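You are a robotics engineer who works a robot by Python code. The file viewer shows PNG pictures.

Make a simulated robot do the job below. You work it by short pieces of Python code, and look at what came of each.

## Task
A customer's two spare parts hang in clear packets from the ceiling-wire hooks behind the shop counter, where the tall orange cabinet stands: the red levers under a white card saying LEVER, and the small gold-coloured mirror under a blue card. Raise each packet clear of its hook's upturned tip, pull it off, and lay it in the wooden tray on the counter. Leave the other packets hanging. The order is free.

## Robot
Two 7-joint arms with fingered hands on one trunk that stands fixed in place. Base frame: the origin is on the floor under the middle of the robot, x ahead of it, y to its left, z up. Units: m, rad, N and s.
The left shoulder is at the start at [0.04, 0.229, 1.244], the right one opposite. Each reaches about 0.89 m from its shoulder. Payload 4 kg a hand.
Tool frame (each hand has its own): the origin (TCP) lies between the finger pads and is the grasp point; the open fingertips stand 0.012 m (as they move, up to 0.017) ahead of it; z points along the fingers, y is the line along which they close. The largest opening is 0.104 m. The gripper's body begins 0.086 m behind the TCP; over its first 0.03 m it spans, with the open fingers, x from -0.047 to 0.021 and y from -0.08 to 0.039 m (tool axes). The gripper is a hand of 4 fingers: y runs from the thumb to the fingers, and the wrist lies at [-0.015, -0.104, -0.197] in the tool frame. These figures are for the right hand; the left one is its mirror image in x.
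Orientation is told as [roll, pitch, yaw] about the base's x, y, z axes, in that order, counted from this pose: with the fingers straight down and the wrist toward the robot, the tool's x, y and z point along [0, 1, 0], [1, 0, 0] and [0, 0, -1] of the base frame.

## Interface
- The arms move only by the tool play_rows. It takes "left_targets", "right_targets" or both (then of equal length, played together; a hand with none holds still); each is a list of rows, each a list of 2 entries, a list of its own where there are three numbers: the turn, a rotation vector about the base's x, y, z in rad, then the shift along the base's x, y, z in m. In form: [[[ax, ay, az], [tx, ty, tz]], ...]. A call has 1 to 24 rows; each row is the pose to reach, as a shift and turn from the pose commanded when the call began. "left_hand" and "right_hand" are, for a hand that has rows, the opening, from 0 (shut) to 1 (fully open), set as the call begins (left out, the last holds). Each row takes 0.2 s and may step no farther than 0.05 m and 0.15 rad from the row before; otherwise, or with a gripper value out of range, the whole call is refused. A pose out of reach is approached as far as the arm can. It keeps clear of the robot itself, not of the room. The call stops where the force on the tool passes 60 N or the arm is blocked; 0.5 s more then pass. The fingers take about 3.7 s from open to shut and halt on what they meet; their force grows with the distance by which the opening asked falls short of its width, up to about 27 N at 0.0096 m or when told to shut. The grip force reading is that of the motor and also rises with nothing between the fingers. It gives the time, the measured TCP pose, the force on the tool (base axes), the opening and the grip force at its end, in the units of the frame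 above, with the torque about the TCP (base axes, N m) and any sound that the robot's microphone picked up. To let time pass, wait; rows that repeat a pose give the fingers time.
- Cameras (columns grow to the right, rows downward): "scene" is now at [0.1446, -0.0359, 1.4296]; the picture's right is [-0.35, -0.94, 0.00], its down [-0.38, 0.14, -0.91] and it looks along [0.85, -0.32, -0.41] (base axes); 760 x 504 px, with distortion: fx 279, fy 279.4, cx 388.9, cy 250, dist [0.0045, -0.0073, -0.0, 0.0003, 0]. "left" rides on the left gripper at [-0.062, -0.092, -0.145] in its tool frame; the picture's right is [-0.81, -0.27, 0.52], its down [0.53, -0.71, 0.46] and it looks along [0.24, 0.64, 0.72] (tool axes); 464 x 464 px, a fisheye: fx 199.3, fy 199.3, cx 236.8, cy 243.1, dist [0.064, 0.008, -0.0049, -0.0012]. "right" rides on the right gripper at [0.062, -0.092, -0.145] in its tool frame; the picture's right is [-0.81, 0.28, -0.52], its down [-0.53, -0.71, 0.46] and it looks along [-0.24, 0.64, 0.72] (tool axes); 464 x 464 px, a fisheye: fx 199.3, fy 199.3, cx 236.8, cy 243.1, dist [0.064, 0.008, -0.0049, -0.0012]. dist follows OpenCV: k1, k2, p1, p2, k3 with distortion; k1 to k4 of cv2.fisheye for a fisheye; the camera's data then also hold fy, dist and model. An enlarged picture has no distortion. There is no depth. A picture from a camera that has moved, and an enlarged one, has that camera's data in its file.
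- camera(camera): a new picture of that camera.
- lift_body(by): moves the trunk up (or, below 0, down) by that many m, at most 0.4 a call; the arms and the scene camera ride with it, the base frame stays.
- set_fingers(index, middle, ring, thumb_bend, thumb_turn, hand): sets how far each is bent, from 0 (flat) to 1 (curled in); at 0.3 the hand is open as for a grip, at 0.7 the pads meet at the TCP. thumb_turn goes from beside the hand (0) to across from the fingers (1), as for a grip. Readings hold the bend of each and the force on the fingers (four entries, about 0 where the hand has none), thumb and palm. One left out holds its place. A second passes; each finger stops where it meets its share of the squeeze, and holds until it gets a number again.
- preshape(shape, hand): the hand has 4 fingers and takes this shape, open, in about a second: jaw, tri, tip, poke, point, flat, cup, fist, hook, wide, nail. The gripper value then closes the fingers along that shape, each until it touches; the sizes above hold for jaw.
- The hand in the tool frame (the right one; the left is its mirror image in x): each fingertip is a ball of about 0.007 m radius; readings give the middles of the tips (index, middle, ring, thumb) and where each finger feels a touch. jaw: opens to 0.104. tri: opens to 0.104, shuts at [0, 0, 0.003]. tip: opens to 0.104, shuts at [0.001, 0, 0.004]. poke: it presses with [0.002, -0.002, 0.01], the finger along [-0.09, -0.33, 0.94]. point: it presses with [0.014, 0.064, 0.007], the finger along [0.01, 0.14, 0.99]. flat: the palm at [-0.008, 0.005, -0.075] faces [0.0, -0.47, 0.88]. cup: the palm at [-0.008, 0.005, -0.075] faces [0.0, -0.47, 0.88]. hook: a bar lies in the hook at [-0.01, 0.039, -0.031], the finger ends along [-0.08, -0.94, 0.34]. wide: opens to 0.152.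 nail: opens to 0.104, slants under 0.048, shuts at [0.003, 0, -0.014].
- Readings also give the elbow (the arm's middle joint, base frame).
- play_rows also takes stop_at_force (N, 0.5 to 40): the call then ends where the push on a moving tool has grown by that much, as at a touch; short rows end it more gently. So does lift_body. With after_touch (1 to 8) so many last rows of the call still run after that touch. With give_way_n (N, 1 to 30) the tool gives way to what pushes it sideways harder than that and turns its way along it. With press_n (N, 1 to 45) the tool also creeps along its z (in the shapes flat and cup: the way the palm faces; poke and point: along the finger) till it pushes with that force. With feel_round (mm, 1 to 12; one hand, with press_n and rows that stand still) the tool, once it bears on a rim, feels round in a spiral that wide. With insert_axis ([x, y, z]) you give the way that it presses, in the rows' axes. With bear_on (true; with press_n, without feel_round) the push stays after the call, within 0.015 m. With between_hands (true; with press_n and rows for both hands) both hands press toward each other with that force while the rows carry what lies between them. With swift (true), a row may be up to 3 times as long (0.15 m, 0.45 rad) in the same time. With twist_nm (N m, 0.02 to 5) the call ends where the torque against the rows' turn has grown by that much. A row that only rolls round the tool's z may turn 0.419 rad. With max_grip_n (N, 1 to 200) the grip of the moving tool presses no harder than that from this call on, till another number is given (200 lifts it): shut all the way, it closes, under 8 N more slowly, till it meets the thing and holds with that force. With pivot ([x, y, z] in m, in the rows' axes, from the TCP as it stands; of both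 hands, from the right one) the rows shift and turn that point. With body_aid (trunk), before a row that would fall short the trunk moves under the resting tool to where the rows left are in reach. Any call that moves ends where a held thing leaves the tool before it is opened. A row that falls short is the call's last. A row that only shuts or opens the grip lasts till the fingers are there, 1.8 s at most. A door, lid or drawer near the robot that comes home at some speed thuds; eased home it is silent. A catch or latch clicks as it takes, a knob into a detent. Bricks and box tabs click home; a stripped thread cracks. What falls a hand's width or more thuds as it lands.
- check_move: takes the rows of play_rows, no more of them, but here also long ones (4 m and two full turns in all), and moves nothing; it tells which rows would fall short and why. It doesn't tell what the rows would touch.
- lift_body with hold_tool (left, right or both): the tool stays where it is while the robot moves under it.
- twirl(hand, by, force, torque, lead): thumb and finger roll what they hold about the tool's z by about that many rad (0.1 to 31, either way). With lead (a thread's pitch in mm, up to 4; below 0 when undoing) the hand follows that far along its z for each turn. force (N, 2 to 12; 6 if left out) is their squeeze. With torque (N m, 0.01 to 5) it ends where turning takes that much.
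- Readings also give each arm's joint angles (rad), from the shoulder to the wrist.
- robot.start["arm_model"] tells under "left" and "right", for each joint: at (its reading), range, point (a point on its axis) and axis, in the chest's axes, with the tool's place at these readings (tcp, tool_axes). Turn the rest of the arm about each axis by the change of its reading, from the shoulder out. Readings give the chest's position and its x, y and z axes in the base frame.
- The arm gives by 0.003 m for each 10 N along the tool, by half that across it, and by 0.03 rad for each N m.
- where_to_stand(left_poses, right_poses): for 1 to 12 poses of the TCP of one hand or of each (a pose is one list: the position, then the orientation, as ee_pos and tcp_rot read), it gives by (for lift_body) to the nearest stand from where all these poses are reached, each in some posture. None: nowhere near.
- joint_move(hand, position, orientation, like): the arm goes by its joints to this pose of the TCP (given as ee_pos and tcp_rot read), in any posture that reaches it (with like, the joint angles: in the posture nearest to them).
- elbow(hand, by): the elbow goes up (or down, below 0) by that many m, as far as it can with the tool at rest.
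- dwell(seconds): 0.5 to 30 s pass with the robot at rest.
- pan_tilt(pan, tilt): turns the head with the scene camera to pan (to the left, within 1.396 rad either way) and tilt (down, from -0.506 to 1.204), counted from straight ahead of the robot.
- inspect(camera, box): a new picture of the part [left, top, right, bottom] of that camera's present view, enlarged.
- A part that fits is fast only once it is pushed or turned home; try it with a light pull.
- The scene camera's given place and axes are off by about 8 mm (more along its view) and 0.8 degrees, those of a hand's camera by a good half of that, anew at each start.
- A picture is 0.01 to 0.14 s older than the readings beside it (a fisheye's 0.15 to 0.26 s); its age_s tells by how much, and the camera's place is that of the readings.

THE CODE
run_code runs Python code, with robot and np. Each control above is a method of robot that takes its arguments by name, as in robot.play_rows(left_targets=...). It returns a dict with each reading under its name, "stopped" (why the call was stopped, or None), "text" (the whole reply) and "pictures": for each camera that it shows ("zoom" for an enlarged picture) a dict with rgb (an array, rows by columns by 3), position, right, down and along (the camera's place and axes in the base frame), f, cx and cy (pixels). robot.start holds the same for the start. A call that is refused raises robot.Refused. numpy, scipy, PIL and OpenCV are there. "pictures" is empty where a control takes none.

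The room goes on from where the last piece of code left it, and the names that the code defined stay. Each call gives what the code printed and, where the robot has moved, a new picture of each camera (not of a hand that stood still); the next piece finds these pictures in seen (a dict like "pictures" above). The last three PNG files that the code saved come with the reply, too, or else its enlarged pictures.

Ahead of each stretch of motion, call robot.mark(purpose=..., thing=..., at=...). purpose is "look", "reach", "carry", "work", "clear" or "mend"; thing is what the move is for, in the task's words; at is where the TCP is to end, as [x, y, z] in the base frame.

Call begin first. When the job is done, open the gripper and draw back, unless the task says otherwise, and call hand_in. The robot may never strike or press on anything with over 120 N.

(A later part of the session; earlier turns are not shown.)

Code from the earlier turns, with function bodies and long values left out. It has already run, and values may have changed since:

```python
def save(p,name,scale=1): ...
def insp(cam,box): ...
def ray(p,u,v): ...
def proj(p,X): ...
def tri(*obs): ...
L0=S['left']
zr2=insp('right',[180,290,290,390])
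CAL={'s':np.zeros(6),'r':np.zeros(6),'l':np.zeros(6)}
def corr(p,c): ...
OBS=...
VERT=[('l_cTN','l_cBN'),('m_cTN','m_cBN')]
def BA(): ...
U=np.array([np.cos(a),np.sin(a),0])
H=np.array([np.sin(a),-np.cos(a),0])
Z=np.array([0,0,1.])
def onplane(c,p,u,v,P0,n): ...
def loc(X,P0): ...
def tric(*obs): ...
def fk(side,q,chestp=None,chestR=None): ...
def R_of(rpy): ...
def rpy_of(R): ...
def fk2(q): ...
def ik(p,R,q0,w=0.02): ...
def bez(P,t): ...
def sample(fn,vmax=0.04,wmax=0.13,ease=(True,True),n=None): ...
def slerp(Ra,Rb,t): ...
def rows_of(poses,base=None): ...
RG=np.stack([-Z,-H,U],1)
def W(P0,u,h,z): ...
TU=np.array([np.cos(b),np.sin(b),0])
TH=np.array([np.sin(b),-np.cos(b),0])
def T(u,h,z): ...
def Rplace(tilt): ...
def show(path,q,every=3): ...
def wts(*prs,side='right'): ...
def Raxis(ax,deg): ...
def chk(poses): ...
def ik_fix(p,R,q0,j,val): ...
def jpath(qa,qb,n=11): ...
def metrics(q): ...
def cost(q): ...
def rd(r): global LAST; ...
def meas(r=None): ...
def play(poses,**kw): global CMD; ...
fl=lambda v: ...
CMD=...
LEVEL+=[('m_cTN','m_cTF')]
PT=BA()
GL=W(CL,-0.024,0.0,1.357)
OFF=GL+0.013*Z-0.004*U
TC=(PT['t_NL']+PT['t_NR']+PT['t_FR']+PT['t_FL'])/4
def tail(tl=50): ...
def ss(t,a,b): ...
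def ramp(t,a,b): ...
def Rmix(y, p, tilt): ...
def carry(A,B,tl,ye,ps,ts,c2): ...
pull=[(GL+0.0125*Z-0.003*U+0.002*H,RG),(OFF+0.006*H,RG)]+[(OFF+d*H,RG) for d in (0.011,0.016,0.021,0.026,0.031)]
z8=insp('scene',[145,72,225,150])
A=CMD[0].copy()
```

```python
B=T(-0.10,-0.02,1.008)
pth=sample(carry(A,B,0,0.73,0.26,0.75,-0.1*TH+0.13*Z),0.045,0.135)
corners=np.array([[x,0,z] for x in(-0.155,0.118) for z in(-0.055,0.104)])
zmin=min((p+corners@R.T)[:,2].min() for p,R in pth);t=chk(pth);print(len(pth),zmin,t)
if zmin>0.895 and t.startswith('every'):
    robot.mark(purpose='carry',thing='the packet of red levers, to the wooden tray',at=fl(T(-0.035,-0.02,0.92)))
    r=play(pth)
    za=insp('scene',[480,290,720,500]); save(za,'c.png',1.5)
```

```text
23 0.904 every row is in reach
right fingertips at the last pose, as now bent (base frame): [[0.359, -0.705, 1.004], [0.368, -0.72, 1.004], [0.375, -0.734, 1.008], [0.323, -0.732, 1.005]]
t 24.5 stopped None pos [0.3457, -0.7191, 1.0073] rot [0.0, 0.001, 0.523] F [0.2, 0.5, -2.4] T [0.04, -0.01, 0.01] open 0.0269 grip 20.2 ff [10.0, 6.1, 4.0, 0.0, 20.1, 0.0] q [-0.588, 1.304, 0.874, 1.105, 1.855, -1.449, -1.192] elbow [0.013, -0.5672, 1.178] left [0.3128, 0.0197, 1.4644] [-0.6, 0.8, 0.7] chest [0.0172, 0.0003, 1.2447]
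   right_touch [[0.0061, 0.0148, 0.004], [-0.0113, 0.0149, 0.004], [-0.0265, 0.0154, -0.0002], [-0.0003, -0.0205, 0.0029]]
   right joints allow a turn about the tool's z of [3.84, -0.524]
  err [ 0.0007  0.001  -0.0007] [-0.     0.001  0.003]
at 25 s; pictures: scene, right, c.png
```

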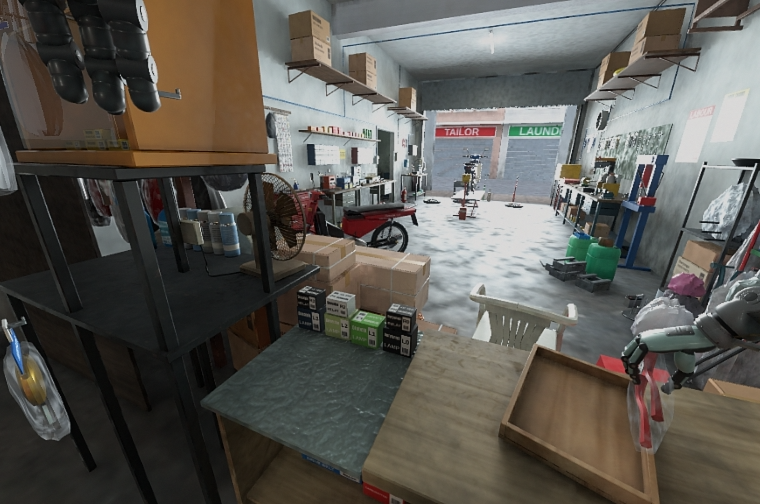

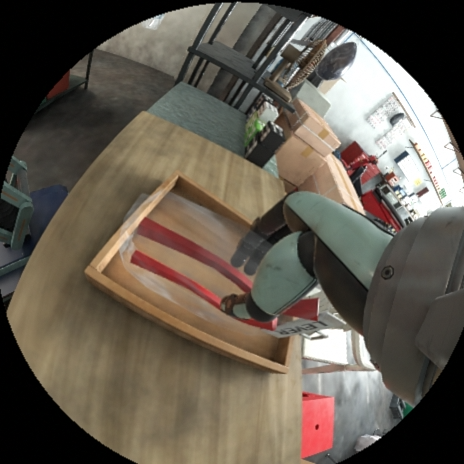

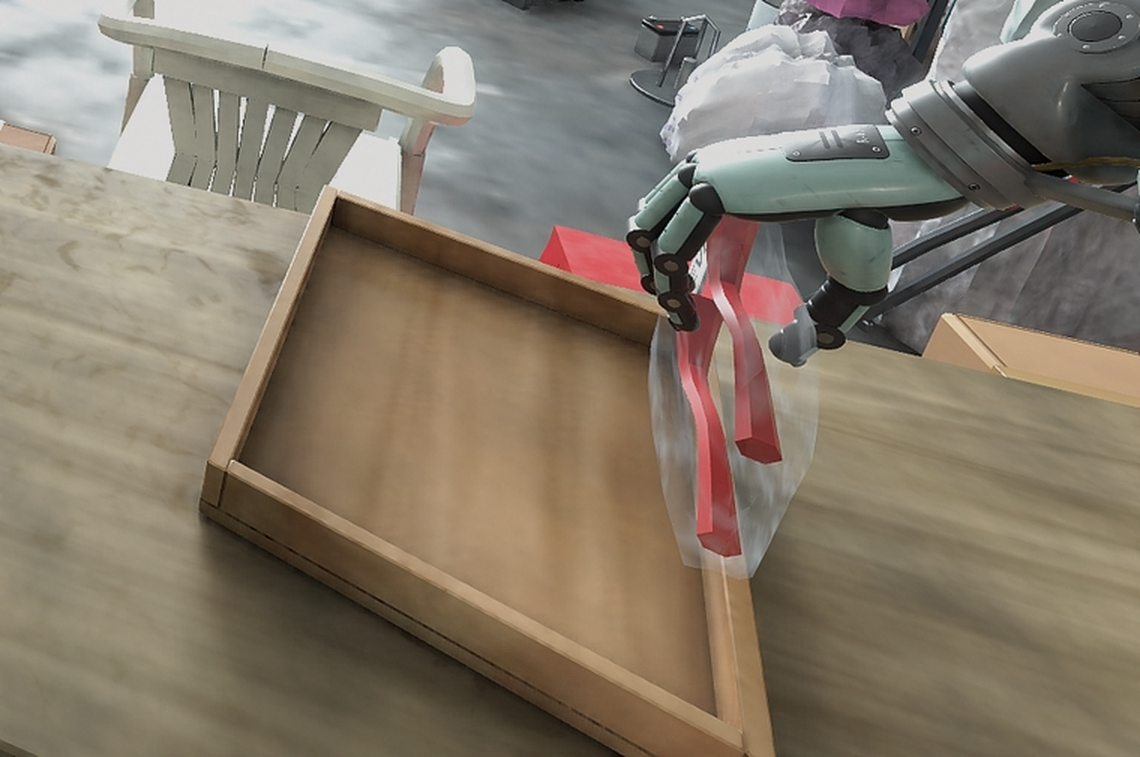

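```python
zb=insp('right',[75,165,310,385]); save(zb,'a.png',2.5)
zc=insp('right',[78,170,200,300]); save(zc,'b.png',2)
for n in ('t_NL','t_NR','t_FR','t_FL','t_NRb'): print(n,proj(corr(zb,CAL['r']),PT[n])*2.5,proj(corr(zc,CAL['r']),PT[n])*2,proj(corr(za,CAL['s']),PT[n])*1.5)
```

```text
t_NL [[613.6071  93.0557]] [[765.5072  56.3566]] [[213.45  458.604]]
t_NR [[181.3179 484.347 ]] [[ 73.3538 682.8668]] [[778.9594 764.4622]]
t_FR [[1051.6112  904.1556]] [[1466.8111 1355.0371]] [[709.2862 319.683 ]]
t_FL [[1083.4929  428.0787]] [[1517.8579  592.7736]] [[325.5071 184.9288]]
t_NRb [[206.939  532.6527]] [[114.3768 760.2108]] [[749.6278 820.4064]]
at 25 s; pictures: a.png, b.png
```

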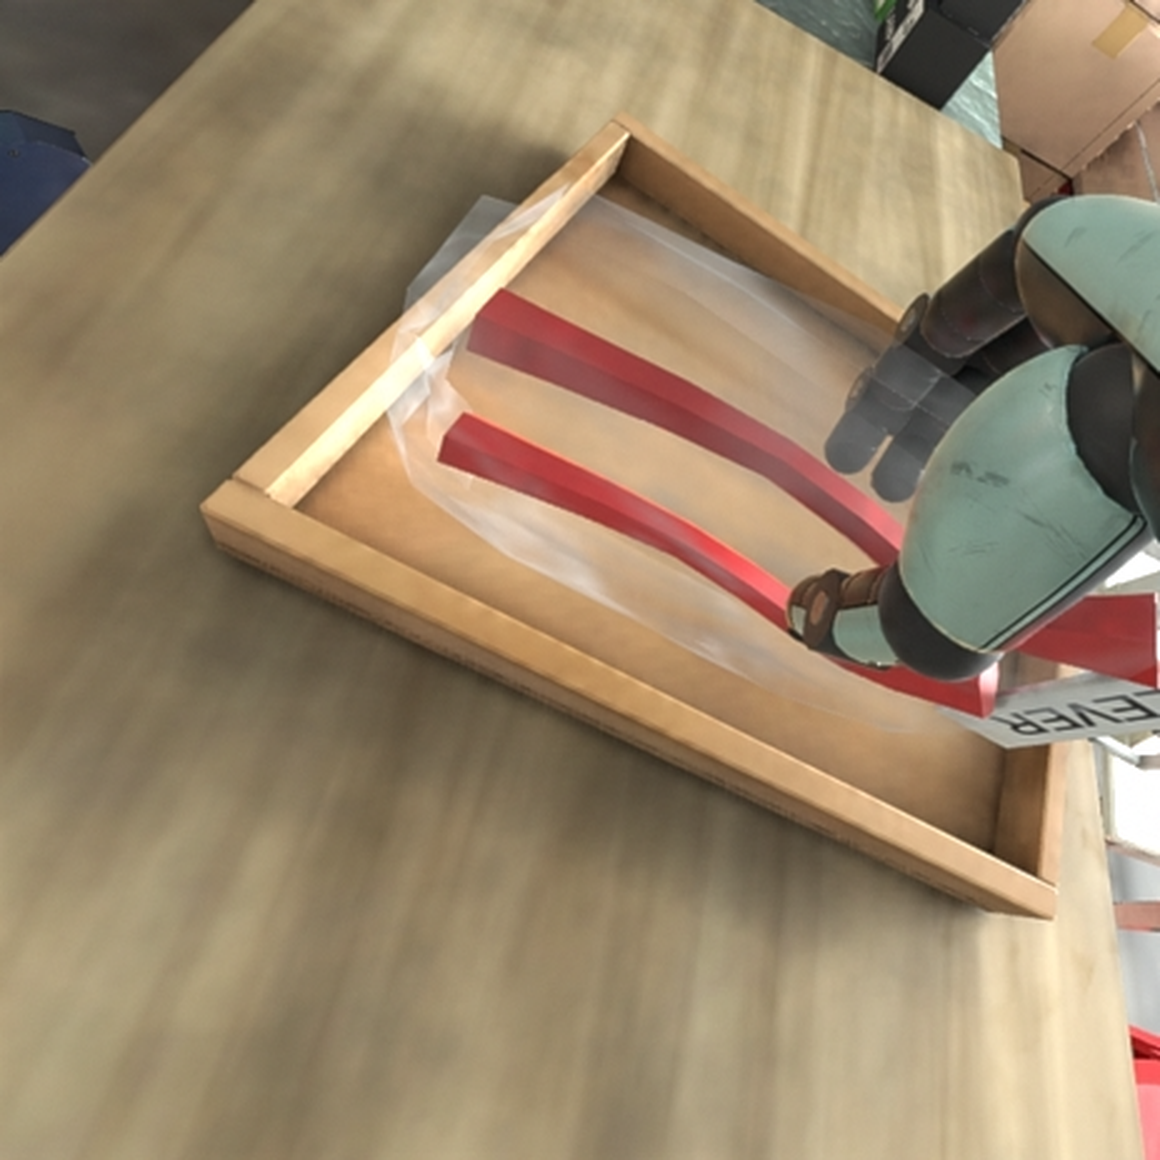

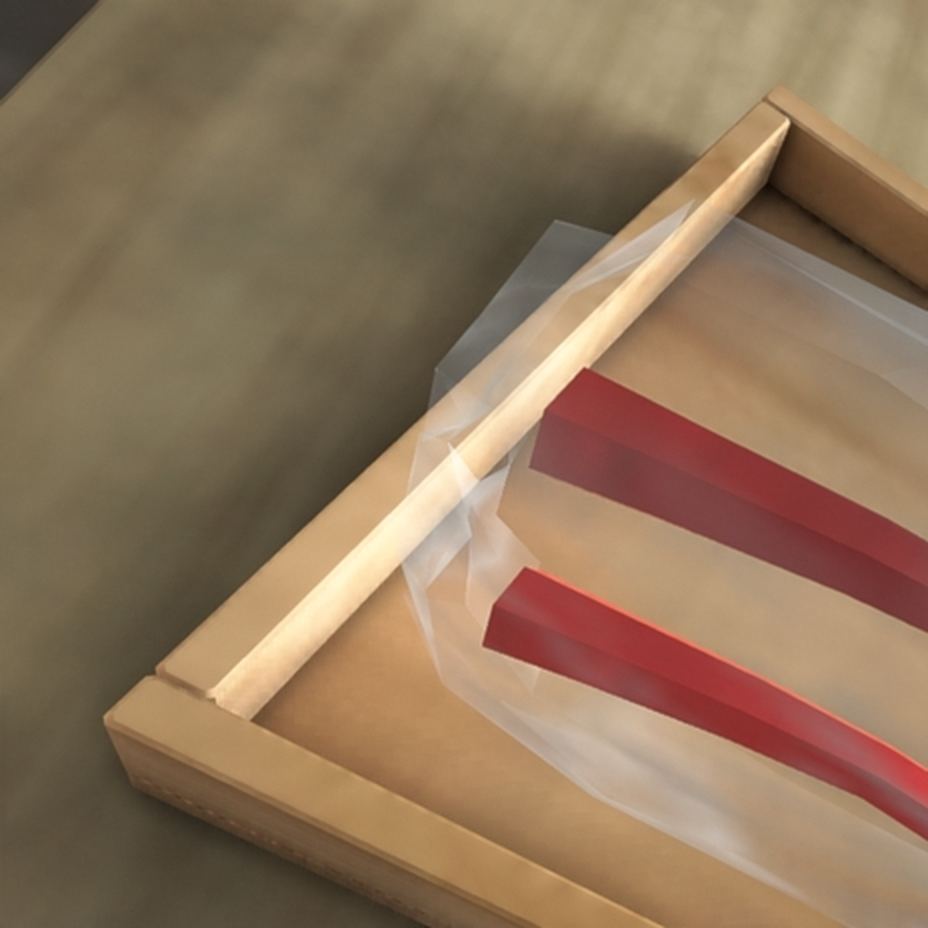

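```python
OBS['t_NL']=[('s',za,207/1.5,460/1.5),('r',zr2,169/2,172/2),('l',L0,1230/3,676/3),('r',zc,779/2,86/2)]
OBS['t_NR']+=[('r',zc,104/2,719/2)]
OBS['t_FR']+=[('r',zb,1055/2.5,919/2.5)]
OBS['t_FL']+=[('s',za,324/1.5,185/1.5)]
OBS['t_NRb']+=[('r',zc,133/2,785/2)]
OBS['t_NLi']=[('s',za,235/1.5,459/1.5),('r',zc,790/2,121/2),('r',zr2,191/2,189/2)]
OBS['t_NRi']=[('s',za,742/1.5,730/1.5),('r',zc,215/2,700/2),('r',zr2,228/2,710/2)]
LEVEL+=[('t_NL','t_NLi'),('t_NR','t_NRi')]
pm,Rm=meas();ft=np.array(LAST['right_fingertips'])
print(proj(corr(za,CAL['s']),pm+ft@Rm.T)*1.5,proj(corr(zb,CAL['r']),pm+ft@Rm.T)*2.5)
PT=BA()
for n,v in PT.items():
    if n[:2] in('t_',) or n in('l_cTN','l_cTF','m_cTN','m_cTF'): print(n,v,[ (proj(corr(p,CAL[c]),v)[0]-[u,w]).round(1).tolist() for c,p,u,w in OBS[n]])
TC0=TC.copy();TC=(PT['t_NL']+PT['t_NR']+PT['t_FR']+PT['t_FL'])/4
TL=(PT['t_FL']+PT['t_FR']-PT['t_NL']-PT['t_NR'])/2;TW=(PT['t_NL']+PT['t_FL']-PT['t_NR']-PT['t_FR'])/2
print(TC,np.linalg.norm(TL),np.linalg.norm(TW),np.degrees(np.arctan2(TL[1],TL[0])),np.degrees(np.arctan2(TW[1],TW[0])))
def tloc(X): return np.array([(X-TC)@TU,(X-TC)@TH,X[2]])
for n in PT:
    if n[:2]=='t_':print(n,tloc(PT[n]))
print('floor',tloc(onplane('r',zc,770/2,183/2,PT['t_NLi'],TU)),'tcp',tloc(pm))
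for nm,a_,b_ in [('near lever end',(765,452),(555,425)),('far lever end',(720,545),(503,612))]:
    X,e=tric(('s',za,a_[0]/1.5,a_[1]/1.5),('r',zc,b_[0]/2,b_[1]/2));print(nm,Rm.T@(X-pm),e)
for uv in [(745,578),(685,565),(655,430)]: print(Rm.T@(onplane('s',za,uv[0]/1.5,uv[1]/1.5,pm+0.1*Rm[:,0],Rm[:,0])-pm))
for uv in [(1003,747),(410,480),(600,600),(880,730),(485,197),(750,270)]: print(Rm.T@(onplane('r',zb,uv[0]/2.5,uv[1]/2.5,pm-0.003*Rm[:,1],Rm[:,1])-pm))
```

```text
[[687.2373 322.137 ]
 [684.275  304.6801]
 [683.9651 285.7556]
 [786.7019 350.6019]] [[840.827  448.0205]
 [890.586  478.4164]
 [938.964  499.6139]
 [811.8924 601.006 ]]
cost 28.656101146701538 {'s': array([-0.0098, -0.0074, -0.0166, -0.0001,  0.0061,  0.0064]), 'r': array([-0.0035,  0.0017,  0.0026, -0.001 ,  0.0004, -0.0012]), 'l': array([ 0.0082,  0.0058, -0.0072,  0.0023,  0.0022, -0.0004])}
l_cTN [0.5634 0.032  1.4826] [[-1.0, 0.0], [0.3, 1.0], [2.1, 0.9], [0.4, 0.1], [1.2, 0.1]]
l_cTF [0.6557 0.0879 1.4827] [[-0.1, 0.9], [-1.9, -0.8], [-0.6, 1.7], [3.9, 0.2]]
m_cTN [0.6305 0.2989 1.1727] [[0.4, 0.8], [-3.1, -0.3], [-0.1, 1.8], [0.3, 1.0]]
m_cTF [0.7253 0.3541 1.1727] [[-1.1, 0.4], [-0.1, 0.2]]
t_NL [ 0.4762 -0.4729  0.8729] [[1.3, 0.8], [0.7, -1.5], [-0.3, -0.1], [-0.3, -0.2]]
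t_NR [ 0.2414 -0.605   0.8729] [[0.5, -0.2], [-0.0, -0.1], [0.0, 0.1]]
t_FR [ 0.4187 -0.9186  0.8738] [[-0.8, 1.7], [1.3, 0.2], [-0.2, 1.4], [-0.3, -0.4]]
t_FL [ 0.6527 -0.7853  0.8731] [[-0.0, 0.2], [-0.6, -1.0], [-0.5, 0.5], [0.3, 0.2]]
t_NLb [ 0.4758 -0.474   0.831 ] [[0.5, 0.8], [0.2, -0.2]]
t_NRb [ 0.2414 -0.6057  0.8308] [[0.1, 1.3], [0.5, 0.6], [0.3, -0.2]]
t_NLi [ 0.4707 -0.4887  0.8736] [[-0.5, -0.1], [-0.1, 0.2], [0.0, 0.5]]
t_NRi [ 0.2576 -0.6096  0.8731] [[-0.3, -0.6], [-0.1, 0.2], [-0.4, -0.2]]
[ 0.4472 -0.6954  0.8732] 0.35952360359861296 0.26933812799828366 -60.537249929906736 29.511490984951752
t_NL [ 0.1357 -0.1787  0.8729]
t_NR [-0.1336 -0.1808  0.8729]
t_FR [-0.1357  0.1794  0.8738]
t_FL [0.1336 0.1801 0.8731]
t_NLb [ 0.1348 -0.1779  0.831 ]
t_NRb [-0.134  -0.1801  0.8308]
t_NLi [ 0.1231 -0.1677  0.8736]
t_NRi [-0.1219 -0.1687  0.8731]
floor [ 0.1231 -0.1659  0.8437] tcp [-0.0999 -0.0299  1.0073]
near lever end [ 0.0964 -0.0035  0.0033] [0.0002, 0.0002]
far lever end [ 0.0962 -0.0025  0.0696] [0.0008, 0.0008]
[ 0.1    -0.0135  0.079 ]
[0.1    0.0083 0.088 ]
[0.1    0.0375 0.0137]
[-0.1235 -0.003   0.0773]
[ 0.1055 -0.003   0.1153]
[ 0.0282 -0.003   0.1364]
[-0.0968 -0.003   0.1224]
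[ 0.1021 -0.003  -0.0342]
[ 0.0559 -0.003  -0.0569]
at 25 s; pictures: none, as the robot has not moved
```

```python
c0,Rc=CMD[0].copy(),CMD[1].copy()
B=T(-0.043,-0.03,0.932)
pth=sample(lambda t:(bez([c0,B+0.025*Z,B],t),slerp(Rc,Rplace(40),t)),0.03,0.12)
dn=[(B-d*Z,Rplace(40)) for d in np.arange(0.003,0.034,0.003)]
t=chk(pth+dn[-1:]+[(T(0.03,-0.03,0.9),Rplace(40))]);print(t)
print([tloc(p+R@np.array([0,-0.021,0.094])).round(3).tolist() for p,R in pth])
if t.startswith('every'):
    r=play(pth)
    if r['stopped'] is None and abs(r['right_contact_force'][2]+2.3)<1.6:
        r=play(dn,stop_at_force=2.0)
    print(tloc(meas()[0]))
    za=insp('scene',[480,290,720,500]); save(za,'c.png',1.5)
```

```text
every row is in reach
right fingertips at the last pose, as now bent (base frame): [[0.466, -0.643, 0.884], [0.475, -0.658, 0.884], [0.485, -0.67, 0.887], [0.44, -0.665, 0.914]]
[[-0.119, -0.029, 0.91], [-0.115, -0.03, 0.901], [-0.111, -0.03, 0.892], [-0.11, -0.03, 0.884], [-0.11, -0.03, 0.879], [-0.112, -0.03, 0.875], [-0.115, -0.03, 0.874], [-0.118, -0.03, 0.873], [-0.12, -0.03, 0.873]]
t 26.7 stopped None pos [0.3955, -0.6904, 0.933] rot [0.003, 0.697, 0.52] F [0.6, 0.6, 0.6] T [-0.02, 0.01, 0.0] open 0.0269 grip 20.2 ff [10.4, 6.1, 3.9, 0.1, 20.0, 0.0] q [-1.042, 1.958, 0.347, 1.051, 2.121, -1.1, -0.908] elbow [0.1768, -0.5433, 1.2906] left [0.3146, 0.0201, 1.4653] [0.5, -0.6, 0.3] chest [0.0178, 0.0008, 1.2447]
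   right_touch [[0.0065, 0.0144, 0.004], [-0.011, 0.0154, 0.0036], [-0.027, 0.0154, 0.0002], [0.001, -0.0208, 0.0023]]
   right joints allow a turn about the tool's z of [1.92, 0.0]
  err [0.0005 0.0004 0.001 ] [ 0.003  0.    -0.002]
[-0.0424 -0.0301  0.933 ]
at 27 s; pictures: scene, right, c.png
```

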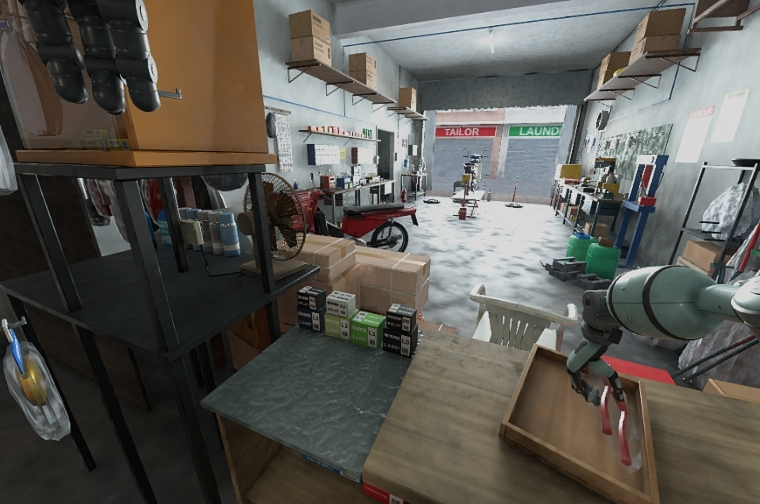

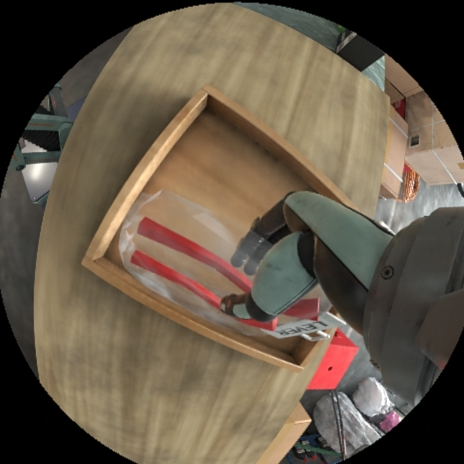

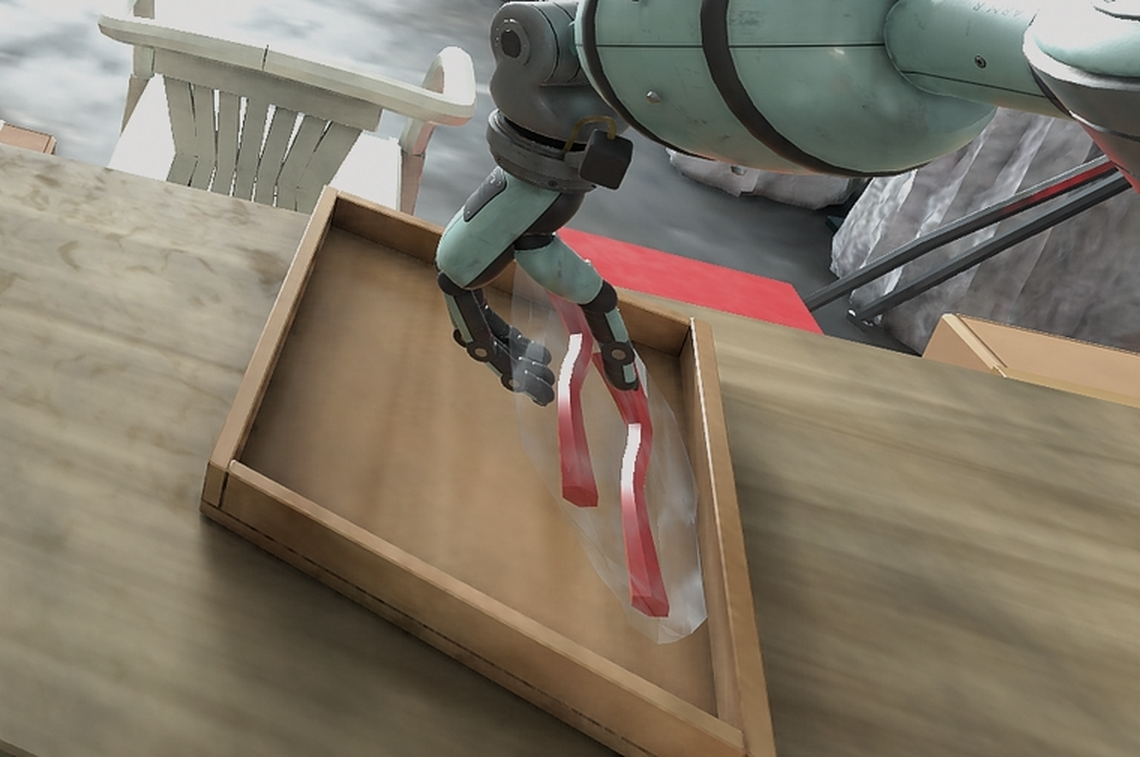

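```python
rr=robot.camera(camera='right');print(rr.keys(),rr['text'])
zd=insp('right',[75,185,345,385]); save(zd,'a.png',2.5)
ze=insp('scene',[570,370,670,490]); save(ze,'b.png',1.5)
zf=insp('right',[75,75,240,280]); save(zf,'c.png',2)
for n in ('t_NL','t_NR','t_FR','t_NRi','t_NLi'): print(n,proj(corr(zd,CAL['r']),PT[n])*2.5,proj(corr(zf,CAL['r']),PT[n])*2)
```

```text
dict_keys(['stopped', 'text', 'taken', 'pictures']) taken
t_NL [[ 630.698  -225.6855]] [[742.4532 231.5308]]
t_NR [[175.3294 443.8508]] [[311.0161 865.8802]]
t_FR [[968.6422 831.731 ]] [[1062.637  1233.3757]]
t_NRi [[232.6672 432.2778]] [[365.3406 854.9154]]
t_NLi [[ 638.3271 -172.4362]] [[749.6814 281.9816]]
at 27 s; pictures: a.png, b.png, c.png
```

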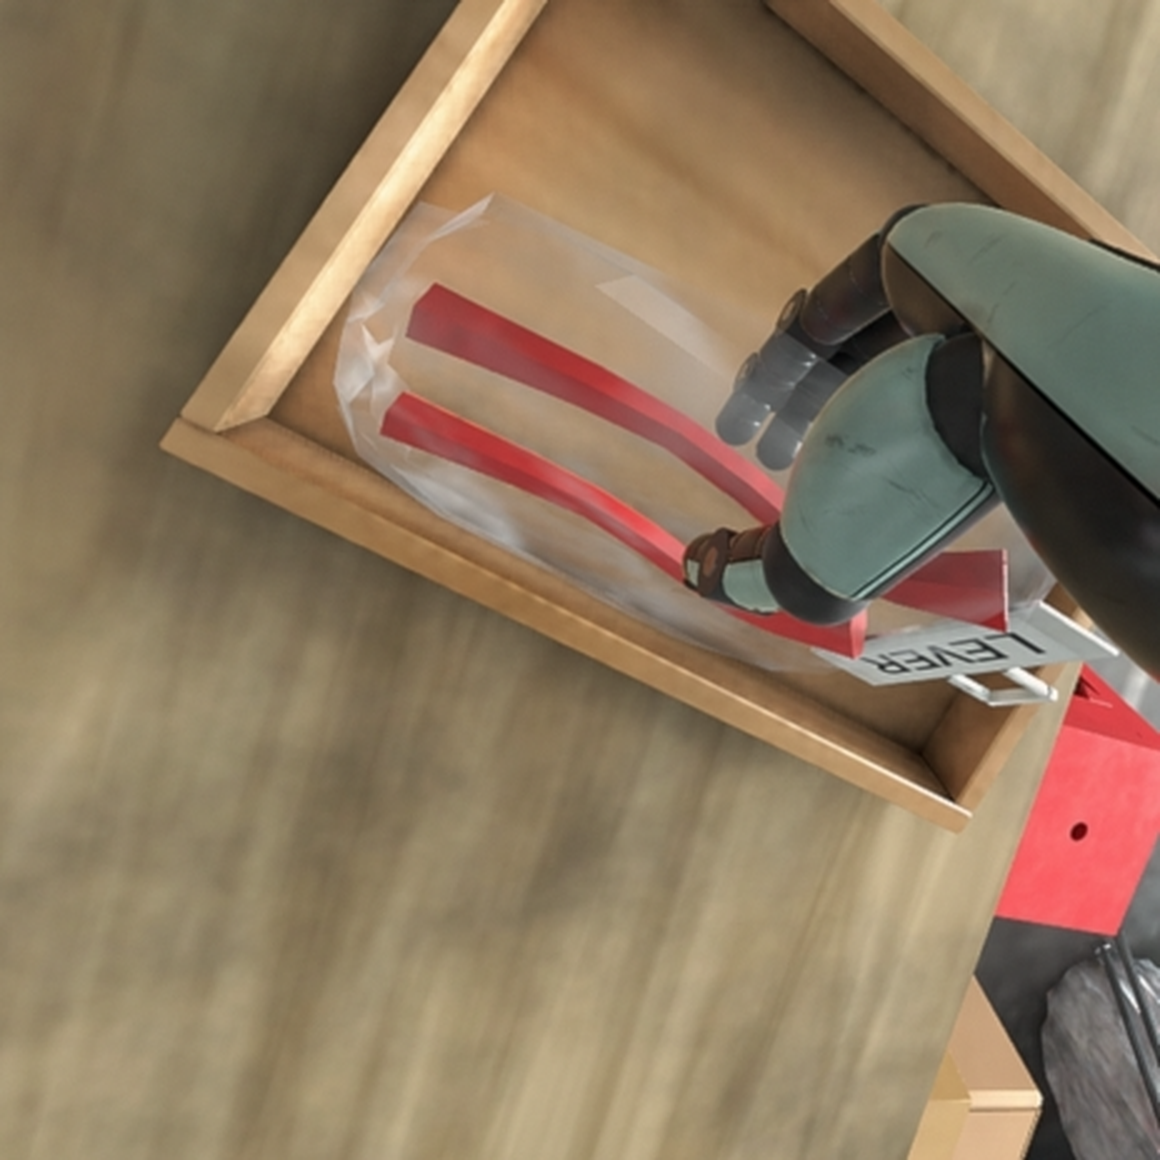

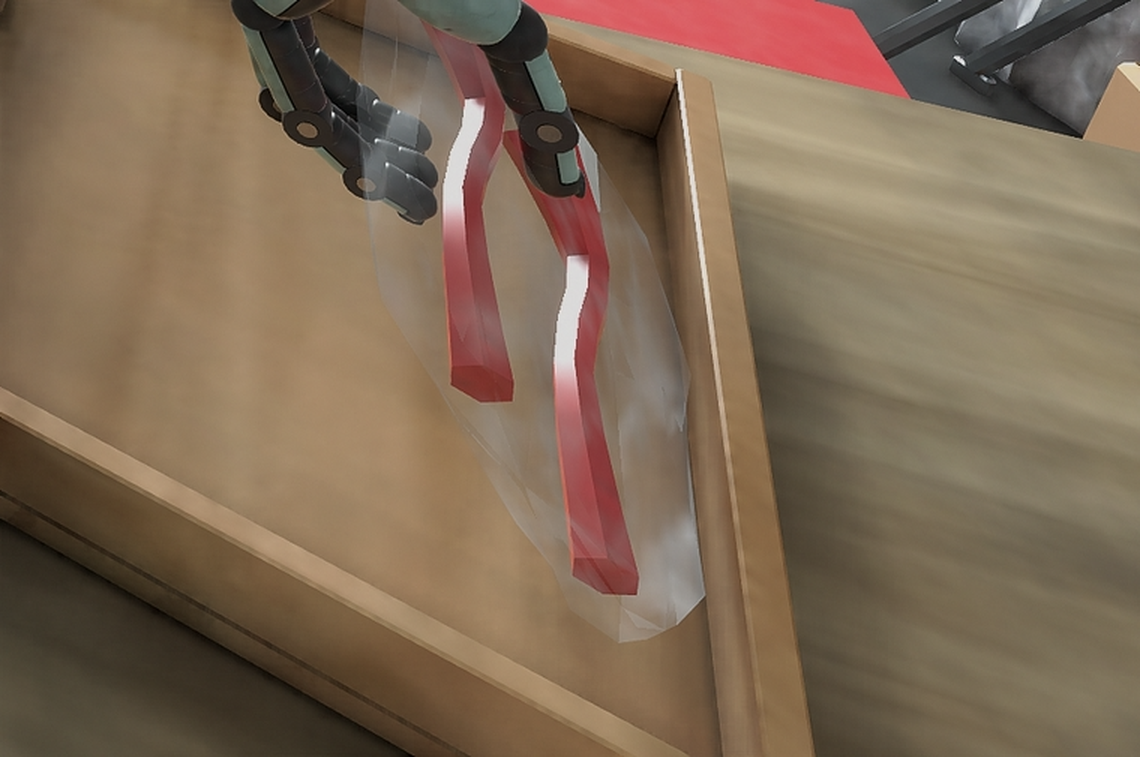

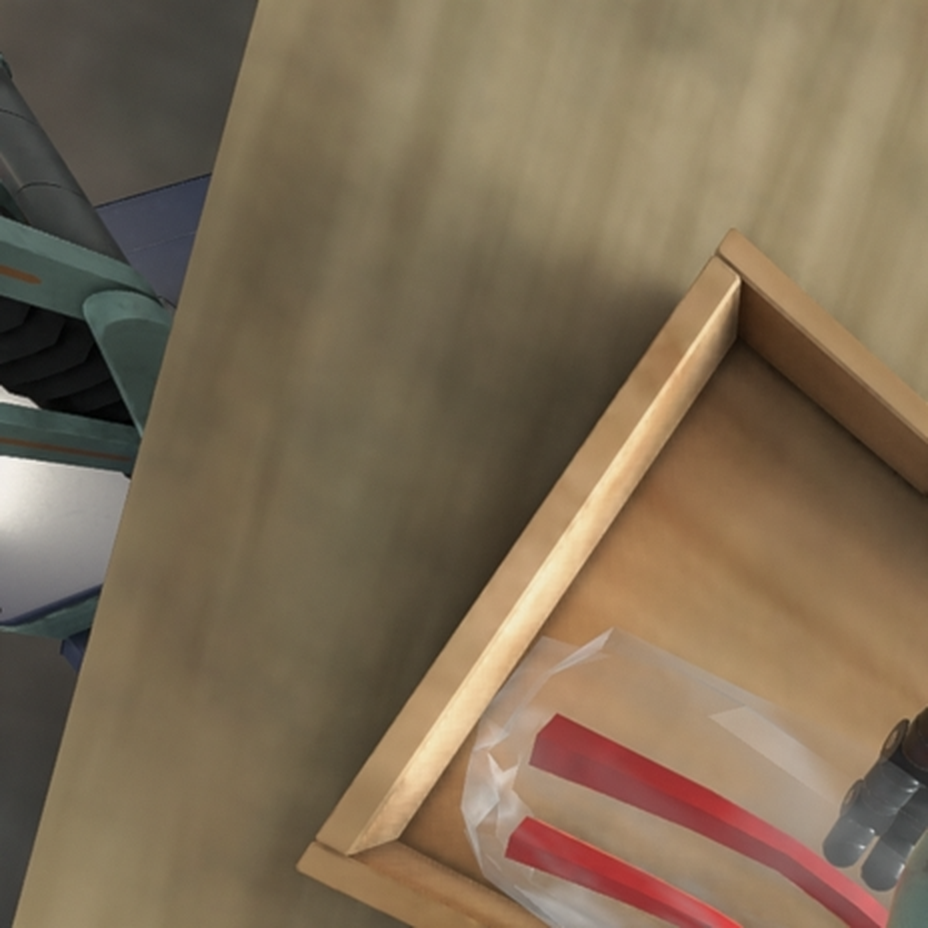

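```python
OBS['t_NL']+=[('r',zf,734/2,228/2)];OBS['t_NR']+=[('r',zf,297/2,868/2)];OBS['t_FR']+=[('r',zd,961/2.5,833/2.5),('s',ze,711/1.5,79/1.5)]
OBS['t_NLi']+=[('r',zf,741/2,279/2)];OBS['t_NRi']+=[('r',zf,351/2,855/2)]
OBS['t_FRf']=[('r',zd,921/2.5,750/2.5),('s',ze,656/1.5,137/1.5)]
OBS['t_NLf']=[('r',zf,738/2,338/2),('r',zc,770/2,183/2)]
VERT+=[('t_NLf','t_NLi')]
PT=BA()
for n,v in PT.items():
    if n[:2] in('t_',): print(n,tloc(v),[ (proj(corr(p,CAL[c]),v)[0]-[u,w]).round(1).tolist() for c,p,u,w in OBS[n]])
print(PT['m_cTN'],PT['m_cTF'])
B=CMD[0].copy()
print(chk([(B+0.0*TU-0.018*Z,Rplace(40)),(B+0.04*TU-0.02*Z,Rplace(36)),(B+0.07*TU-0.01*Z,Rplace(32)),(B+0.08*TU+0.08*Z,Rplace(25))]))
```

```text
cost 49.83708002542855 {'s': array([-0.0103, -0.0082, -0.0164,  0.0009,  0.0053,  0.0063]), 'r': array([-0.0036,  0.0008,  0.0027,  0.0003,  0.0006, -0.0016]), 'l': array([ 0.0077,  0.0053, -0.007 ,  0.0027,  0.0015, -0.0013])}
t_NL [ 0.1349 -0.1789  0.8741] [[1.7, 0.8], [0.6, -1.4], [-0.2, -0.1], [-1.7, -1.2], [2.0, 1.2]]
t_NR [-0.1341 -0.1803  0.8743] [[0.8, -0.4], [0.5, -0.2], [-1.7, -0.4], [5.1, -0.1]]
t_FR [-0.1363  0.1782  0.8751] [[-0.4, 1.8], [1.0, 0.5], [0.2, 1.5], [-1.3, -0.5], [1.7, 0.0], [-0.0, -0.0]]
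t_FL [0.1333 0.1789 0.8744] [[-0.0, 0.2], [-0.6, -1.0], [-0.5, 0.5], [0.3, 0.2]]
t_NLb [ 0.1342 -0.1777  0.8313] [[0.6, 0.9], [0.2, -0.2]]
t_NRb [-0.1343 -0.1795  0.831 ] [[-0.0, 1.3], [0.8, -0.1], [-0.0, -0.1]]
t_NLi [ 0.1224 -0.1675  0.8747] [[-0.1, -0.2], [-1.1, -0.5], [0.1, 0.5], [2.6, 1.5]]
t_NRi [-0.1224 -0.1684  0.8743] [[0.2, -1.0], [-2.1, -0.1], [-0.0, -0.3], [5.3, 0.8]]
t_FRf [-0.1213  0.1558  0.8514] [[-0.1, 0.5], [-1.2, 0.2]]
t_NLf [ 0.1213 -0.1659  0.8459] [[2.9, 1.0], [-1.5, -0.8]]
[0.6301 0.2983 1.1735] [0.7251 0.3538 1.1733]
right hand would fall short: row 2 (row 2: joint 1 at its end (1 is at the shoulder); short by 0.015 m and 0.017 rad; another posture of the arm reaches the last pose; with body_aid the robot looks for a place from which the rows are in reach)
right fingertips at the last pose, as now bent (base frame): [[0.476, -0.638, 1.0], [0.484, -0.652, 1.0], [0.494, -0.665, 1.004], [0.444, -0.663, 1.02]]
at 27 s; pictures: scene
```

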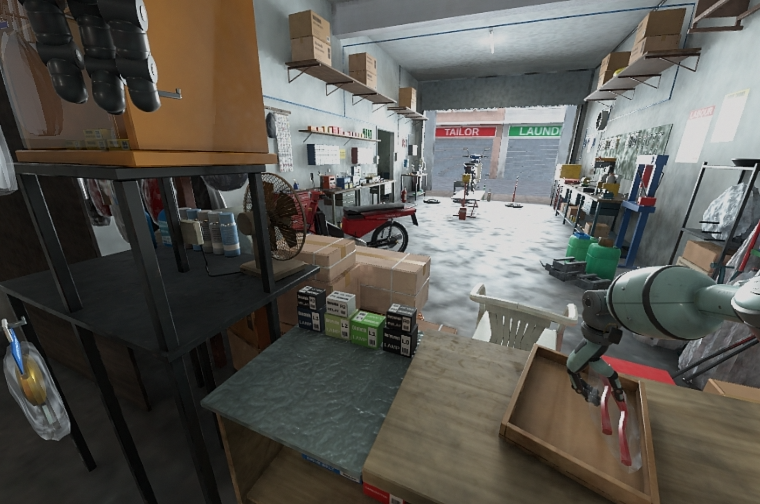

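```python
FLOOR=0.846
def finger(op):
    a=np.array([[0.021,0.004],[0.040,-0.012],[0.050,-0.037],[0.028,-0.07]]);b=np.array([[0.059,0.003],[0.065,-0.020],[0.060,-0.046],[0.028,-0.07]])
    return a+(b-a)*op
def slope(u,z,tilt,op,Pu,L):
    t=np.radians(tilt);f=finger(op)
    P=np.stack([u+f[:,0]*np.cos(t)-f[:,1]*np.sin(t)-Pu,z-f[:,0]*np.sin(t)-f[:,1]*np.cos(t)-FLOOR],1)
    Q=np.concatenate([np.linspace(a,b,12) for a,b in zip(P[:-1],P[1:])])
    for s in np.arange(56,-0.1,-0.5):
        d=np.array([np.cos(np.radians(s)),np.sin(np.radians(s))]);al=np.clip(Q@d,0,L)
        dist=np.linalg.norm(Q-al[:,None]*d,axis=1)
        if dist.min()<0.0075: return s,round(al[dist.argmin()],3),int(dist.argmin()//12),round(P[0,1]-0.007,3)
    return 0,0,0,round(P[0,1]-0.007,3)
key=np.array([[0,-0.043,0.932,40],[6,-0.043,0.932,38],[13,-0.031,0.923,34],[17,-0.014,0.909,30],[20,0.002,0.900,27],[23,0.017,0.897,24],[24,0.019,0.897,23.5]])
from scipy.interpolate import PchipInterpolator as PC
K=PC(key[:,0],key[:,1:])(np.arange(1,25))
for i,(u,z,tl) in enumerate(K):
    op=min(1,(i+1)/13.5);print(i,round(u,3),round(z,3),round(tl),slope(u,z,tl,op,-0.096,0.15),slope(u,z,tl,op,-0.088,0.125))
rel=[(T(u,-0.03,z),Rplace(tl)) for u,z,tl in K]
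print(chk(rel))
```

```text
0 -0.043 0.932 40 (np.float64(49.0), np.float64(0.096), 0, np.float64(0.061)) (np.float64(52.5), np.float64(0.091), 0, np.float64(0.061))
1 -0.043 0.932 39 (np.float64(47.0), np.float64(0.097), 0, np.float64(0.059)) (np.float64(51.0), np.float64(0.091), 0, np.float64(0.059))
2 -0.043 0.932 39 (np.float64(45.5), np.float64(0.097), 0, np.float64(0.057)) (np.float64(49.0), np.float64(0.092), 0, np.float64(0.057))
3 -0.043 0.932 39 (np.float64(44.0), np.float64(0.098), 0, np.float64(0.056)) (np.float64(47.0), np.float64(0.092), 0, np.float64(0.056))
4 -0.043 0.932 38 (np.float64(42.0), np.float64(0.099), 0, np.float64(0.054)) (np.float64(45.5), np.float64(0.093), 0, np.float64(0.054))
5 -0.043 0.932 38 (np.float64(41.0), np.float64(0.15), 2, np.float64(0.053)) (np.float64(44.0), np.float64(0.094), 0, np.float64(0.053))
6 -0.043 0.932 38 (np.float64(40.5), np.float64(0.15), 2, np.float64(0.051)) (np.float64(42.0), np.float64(0.095), 0, np.float64(0.051))
7 -0.042 0.931 37 (np.float64(39.5), np.float64(0.15), 2, np.float64(0.049)) (np.float64(39.5), np.float64(0.097), 0, np.float64(0.049))
8 -0.04 0.93 37 (np.float64(38.0), np.float64(0.15), 2, np.float64(0.047)) (np.float64(37.0), np.float64(0.099), 0, np.float64(0.047))
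9 -0.038 0.928 36 (np.float64(35.5), np.float64(0.15), 2, np.float64(0.044)) (np.float64(34.0), np.float64(0.101), 0, np.float64(0.044))
10 -0.036 0.927 35 (np.float64(33.5), np.float64(0.15), 1, np.float64(0.041)) (np.float64(31.5), np.float64(0.125), 0, np.float64(0.041))
11 -0.034 0.925 35 (np.float64(32.0), np.float64(0.15), 1, np.float64(0.038)) (np.float64(29.5), np.float64(0.125), 0, np.float64(0.038))
12 -0.031 0.923 34 (np.float64(30.0), np.float64(0.15), 1, np.float64(0.035)) (np.float64(27.5), np.float64(0.125), 0, np.float64(0.035))
13 -0.028 0.92 33 (np.float64(28.0), np.float64(0.15), 1, np.float64(0.033)) (np.float64(25.5), np.float64(0.125), 0, np.float64(0.033))
14 -0.024 0.917 32 (np.float64(25.5), np.float64(0.15), 1, np.float64(0.03)) (np.float64(23.0), np.float64(0.125), 0, np.float64(0.03))
15 -0.019 0.913 31 (np.float64(22.5), np.float64(0.15), 1, np.float64(0.027)) (np.float64(20.0), np.float64(0.125), 0, np.float64(0.027))
16 -0.014 0.909 30 (np.float64(19.5), np.float64(0.15), 0, np.float64(0.024)) (np.float64(17.0), np.float64(0.125), 0, np.float64(0.024))
17 -0.009 0.906 29 (np.float64(17.5), np.float64(0.15), 0, np.float64(0.021)) (np.float64(13.0), np.float64(0.125), 0, np.float64(0.021))
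18 -0.003 0.902 28 (np.float64(14.5), np.float64(0.15), 0, np.float64(0.019)) (0, 0, 0, np.float64(0.019))
19 0.002 0.9 27 (np.float64(12.5), np.float64(0.15), 0, np.float64(0.018)) (0, 0, 0, np.float64(0.018))
20 0.008 0.899 26 (np.float64(9.5), np.float64(0.15), 0, np.float64(0.017)) (0, 0, 0, np.float64(0.017))
21 0.013 0.897 25 (0, 0, 0, np.float64(0.017)) (0, 0, 0, np.float64(0.017))
22 0.017 0.897 24 (0, 0, 0, np.float64(0.017)) (0, 0, 0, np.float64(0.017))
23 0.019 0.897 24 (0, 0, 0, np.float64(0.018)) (0, 0, 0, np.float64(0.018))
every row is in reach
right fingertips at the last pose, as now bent (base frame): [[0.46, -0.646, 0.885], [0.469, -0.661, 0.885], [0.478, -0.674, 0.889], [0.428, -0.672, 0.904]]
at 27 s; pictures: scene
```

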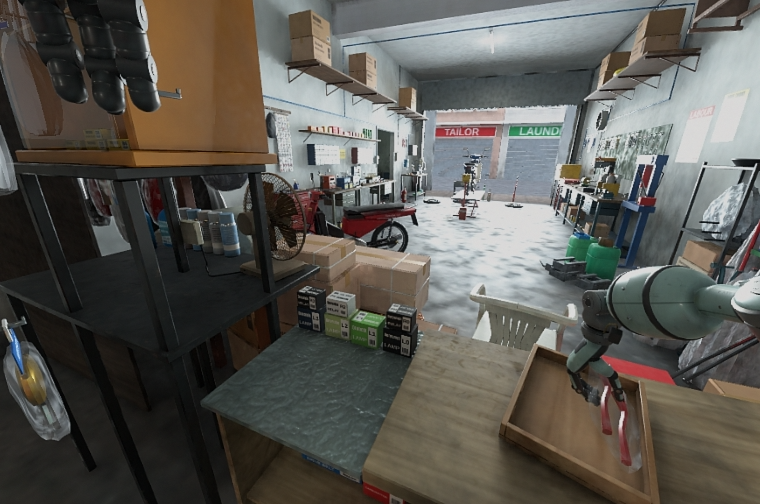

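```python
robot.mark(purpose='clear',thing='the packet of red levers, let down flat in the tray',at=fl(rel[-1][0]))
r=play(rel,right_hand=1.0,stop_at_force=9.0)
print(tloc(meas()[0]))
za=insp('scene',[490,320,680,510]); save(za,'c.png',1.5)
zd=insp('right',[60,130,345,400]); save(zd,'a.png',2.5)
```

```text
t 32.1 stopped None pos [0.4452, -0.6588, 0.8967] rot [0.0, 0.418, 0.518] F [0.4, 0.5, -0.3] T [-0.01, -0.01, -0.03] open 0.099 grip 0.0 ff [0.0, 0.0, 0.0, 0.0, 0.0, 0.1] q [-1.082, 2.112, 0.038, 1.03, 2.841, -0.806, -1.279] elbow [0.2137, -0.5248, 1.3] left [0.3145, 0.0199, 1.4653] [0.2, -0.1, 0.0] chest [0.0177, 0.0007, 1.2449]
   right hand out of reach, approached as far as the arm can row 24 (row 24: joint 1, 5 at its end (1 is at the shoulder); short by 0.004 m and 0.017 rad)
   right joints allow a turn about the tool's z of [0.873, 0.0]
  err [-0.0036  0.0012 -0.0003] [-0.004  0.007 -0.002]
[ 0.0164 -0.0328  0.8967]
Traceback (most recent call last):
  File "code35", line 5, in <module>
    za=insp('scene',[490,320,680,510]); save(za,'c.png',1.5)
  File "code2", line 9, in insp
    r=robot.inspect(camera=cam,box=box); return r['pictures']['zoom']
Refused: 510 is not a number from 0 to 504
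at 32 s; pictures: scene, right
```

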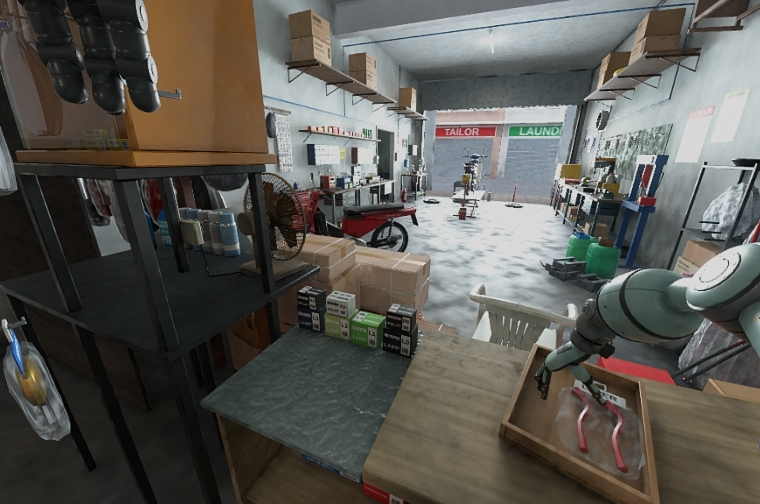

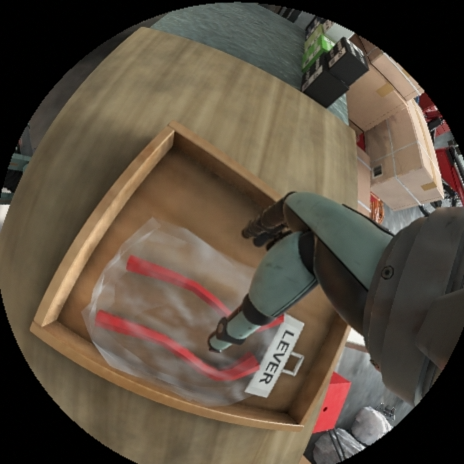

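```python
za=insp('scene',[490,320,680,500]); save(za,'c.png',1.5)
zd=insp('right',[60,130,345,420]); save(zd,'a.png',2.5)
R5=seen['right']
for uv in [(153,218),(190,230),(240,262),(83,312),(100,355),(150,383),(205,403),(108,262),(246,390),(268,397),(304,322),(303,356),(296,375),(132,263),(102,318)]:
    print(uv,tloc(onplane('r',R5,*uv,np.array([0,0,FLOOR+0.018]),Z)))
CMD=meas()
CM=(PT['m_cTN']+PT['m_cTF'])/2;print(CM)
```

```text
(153, 218) [ 0.0285 -0.1315  0.864 ]
(190, 230) [ 0.0387 -0.0928  0.864 ]
(240, 262) [ 0.0382 -0.0283  0.864 ]
(83, 312) [-0.0881 -0.1435  0.864 ]
(100, 355) [-0.1188 -0.1096  0.864 ]
(150, 383) [-0.1228 -0.0519  0.864 ]
(205, 403) [-0.1236  0.0144  0.864 ]
(108, 262) [-0.0324 -0.1457  0.864 ]
(246, 390) [-0.0927  0.0544  0.864 ]
(268, 397) [-0.0946  0.0907  0.864 ]
(304, 322) [0.014  0.0889 0.864 ]
(303, 356) [-0.0276  0.1131  0.864 ]
(296, 375) [-0.0552  0.1171  0.864 ]
(132, 263) [-0.0205 -0.1248  0.864 ]
(102, 318) [-0.0829 -0.1241  0.864 ]
[0.6776 0.3261 1.1734]
at 32 s; pictures: c.png, a.png
```

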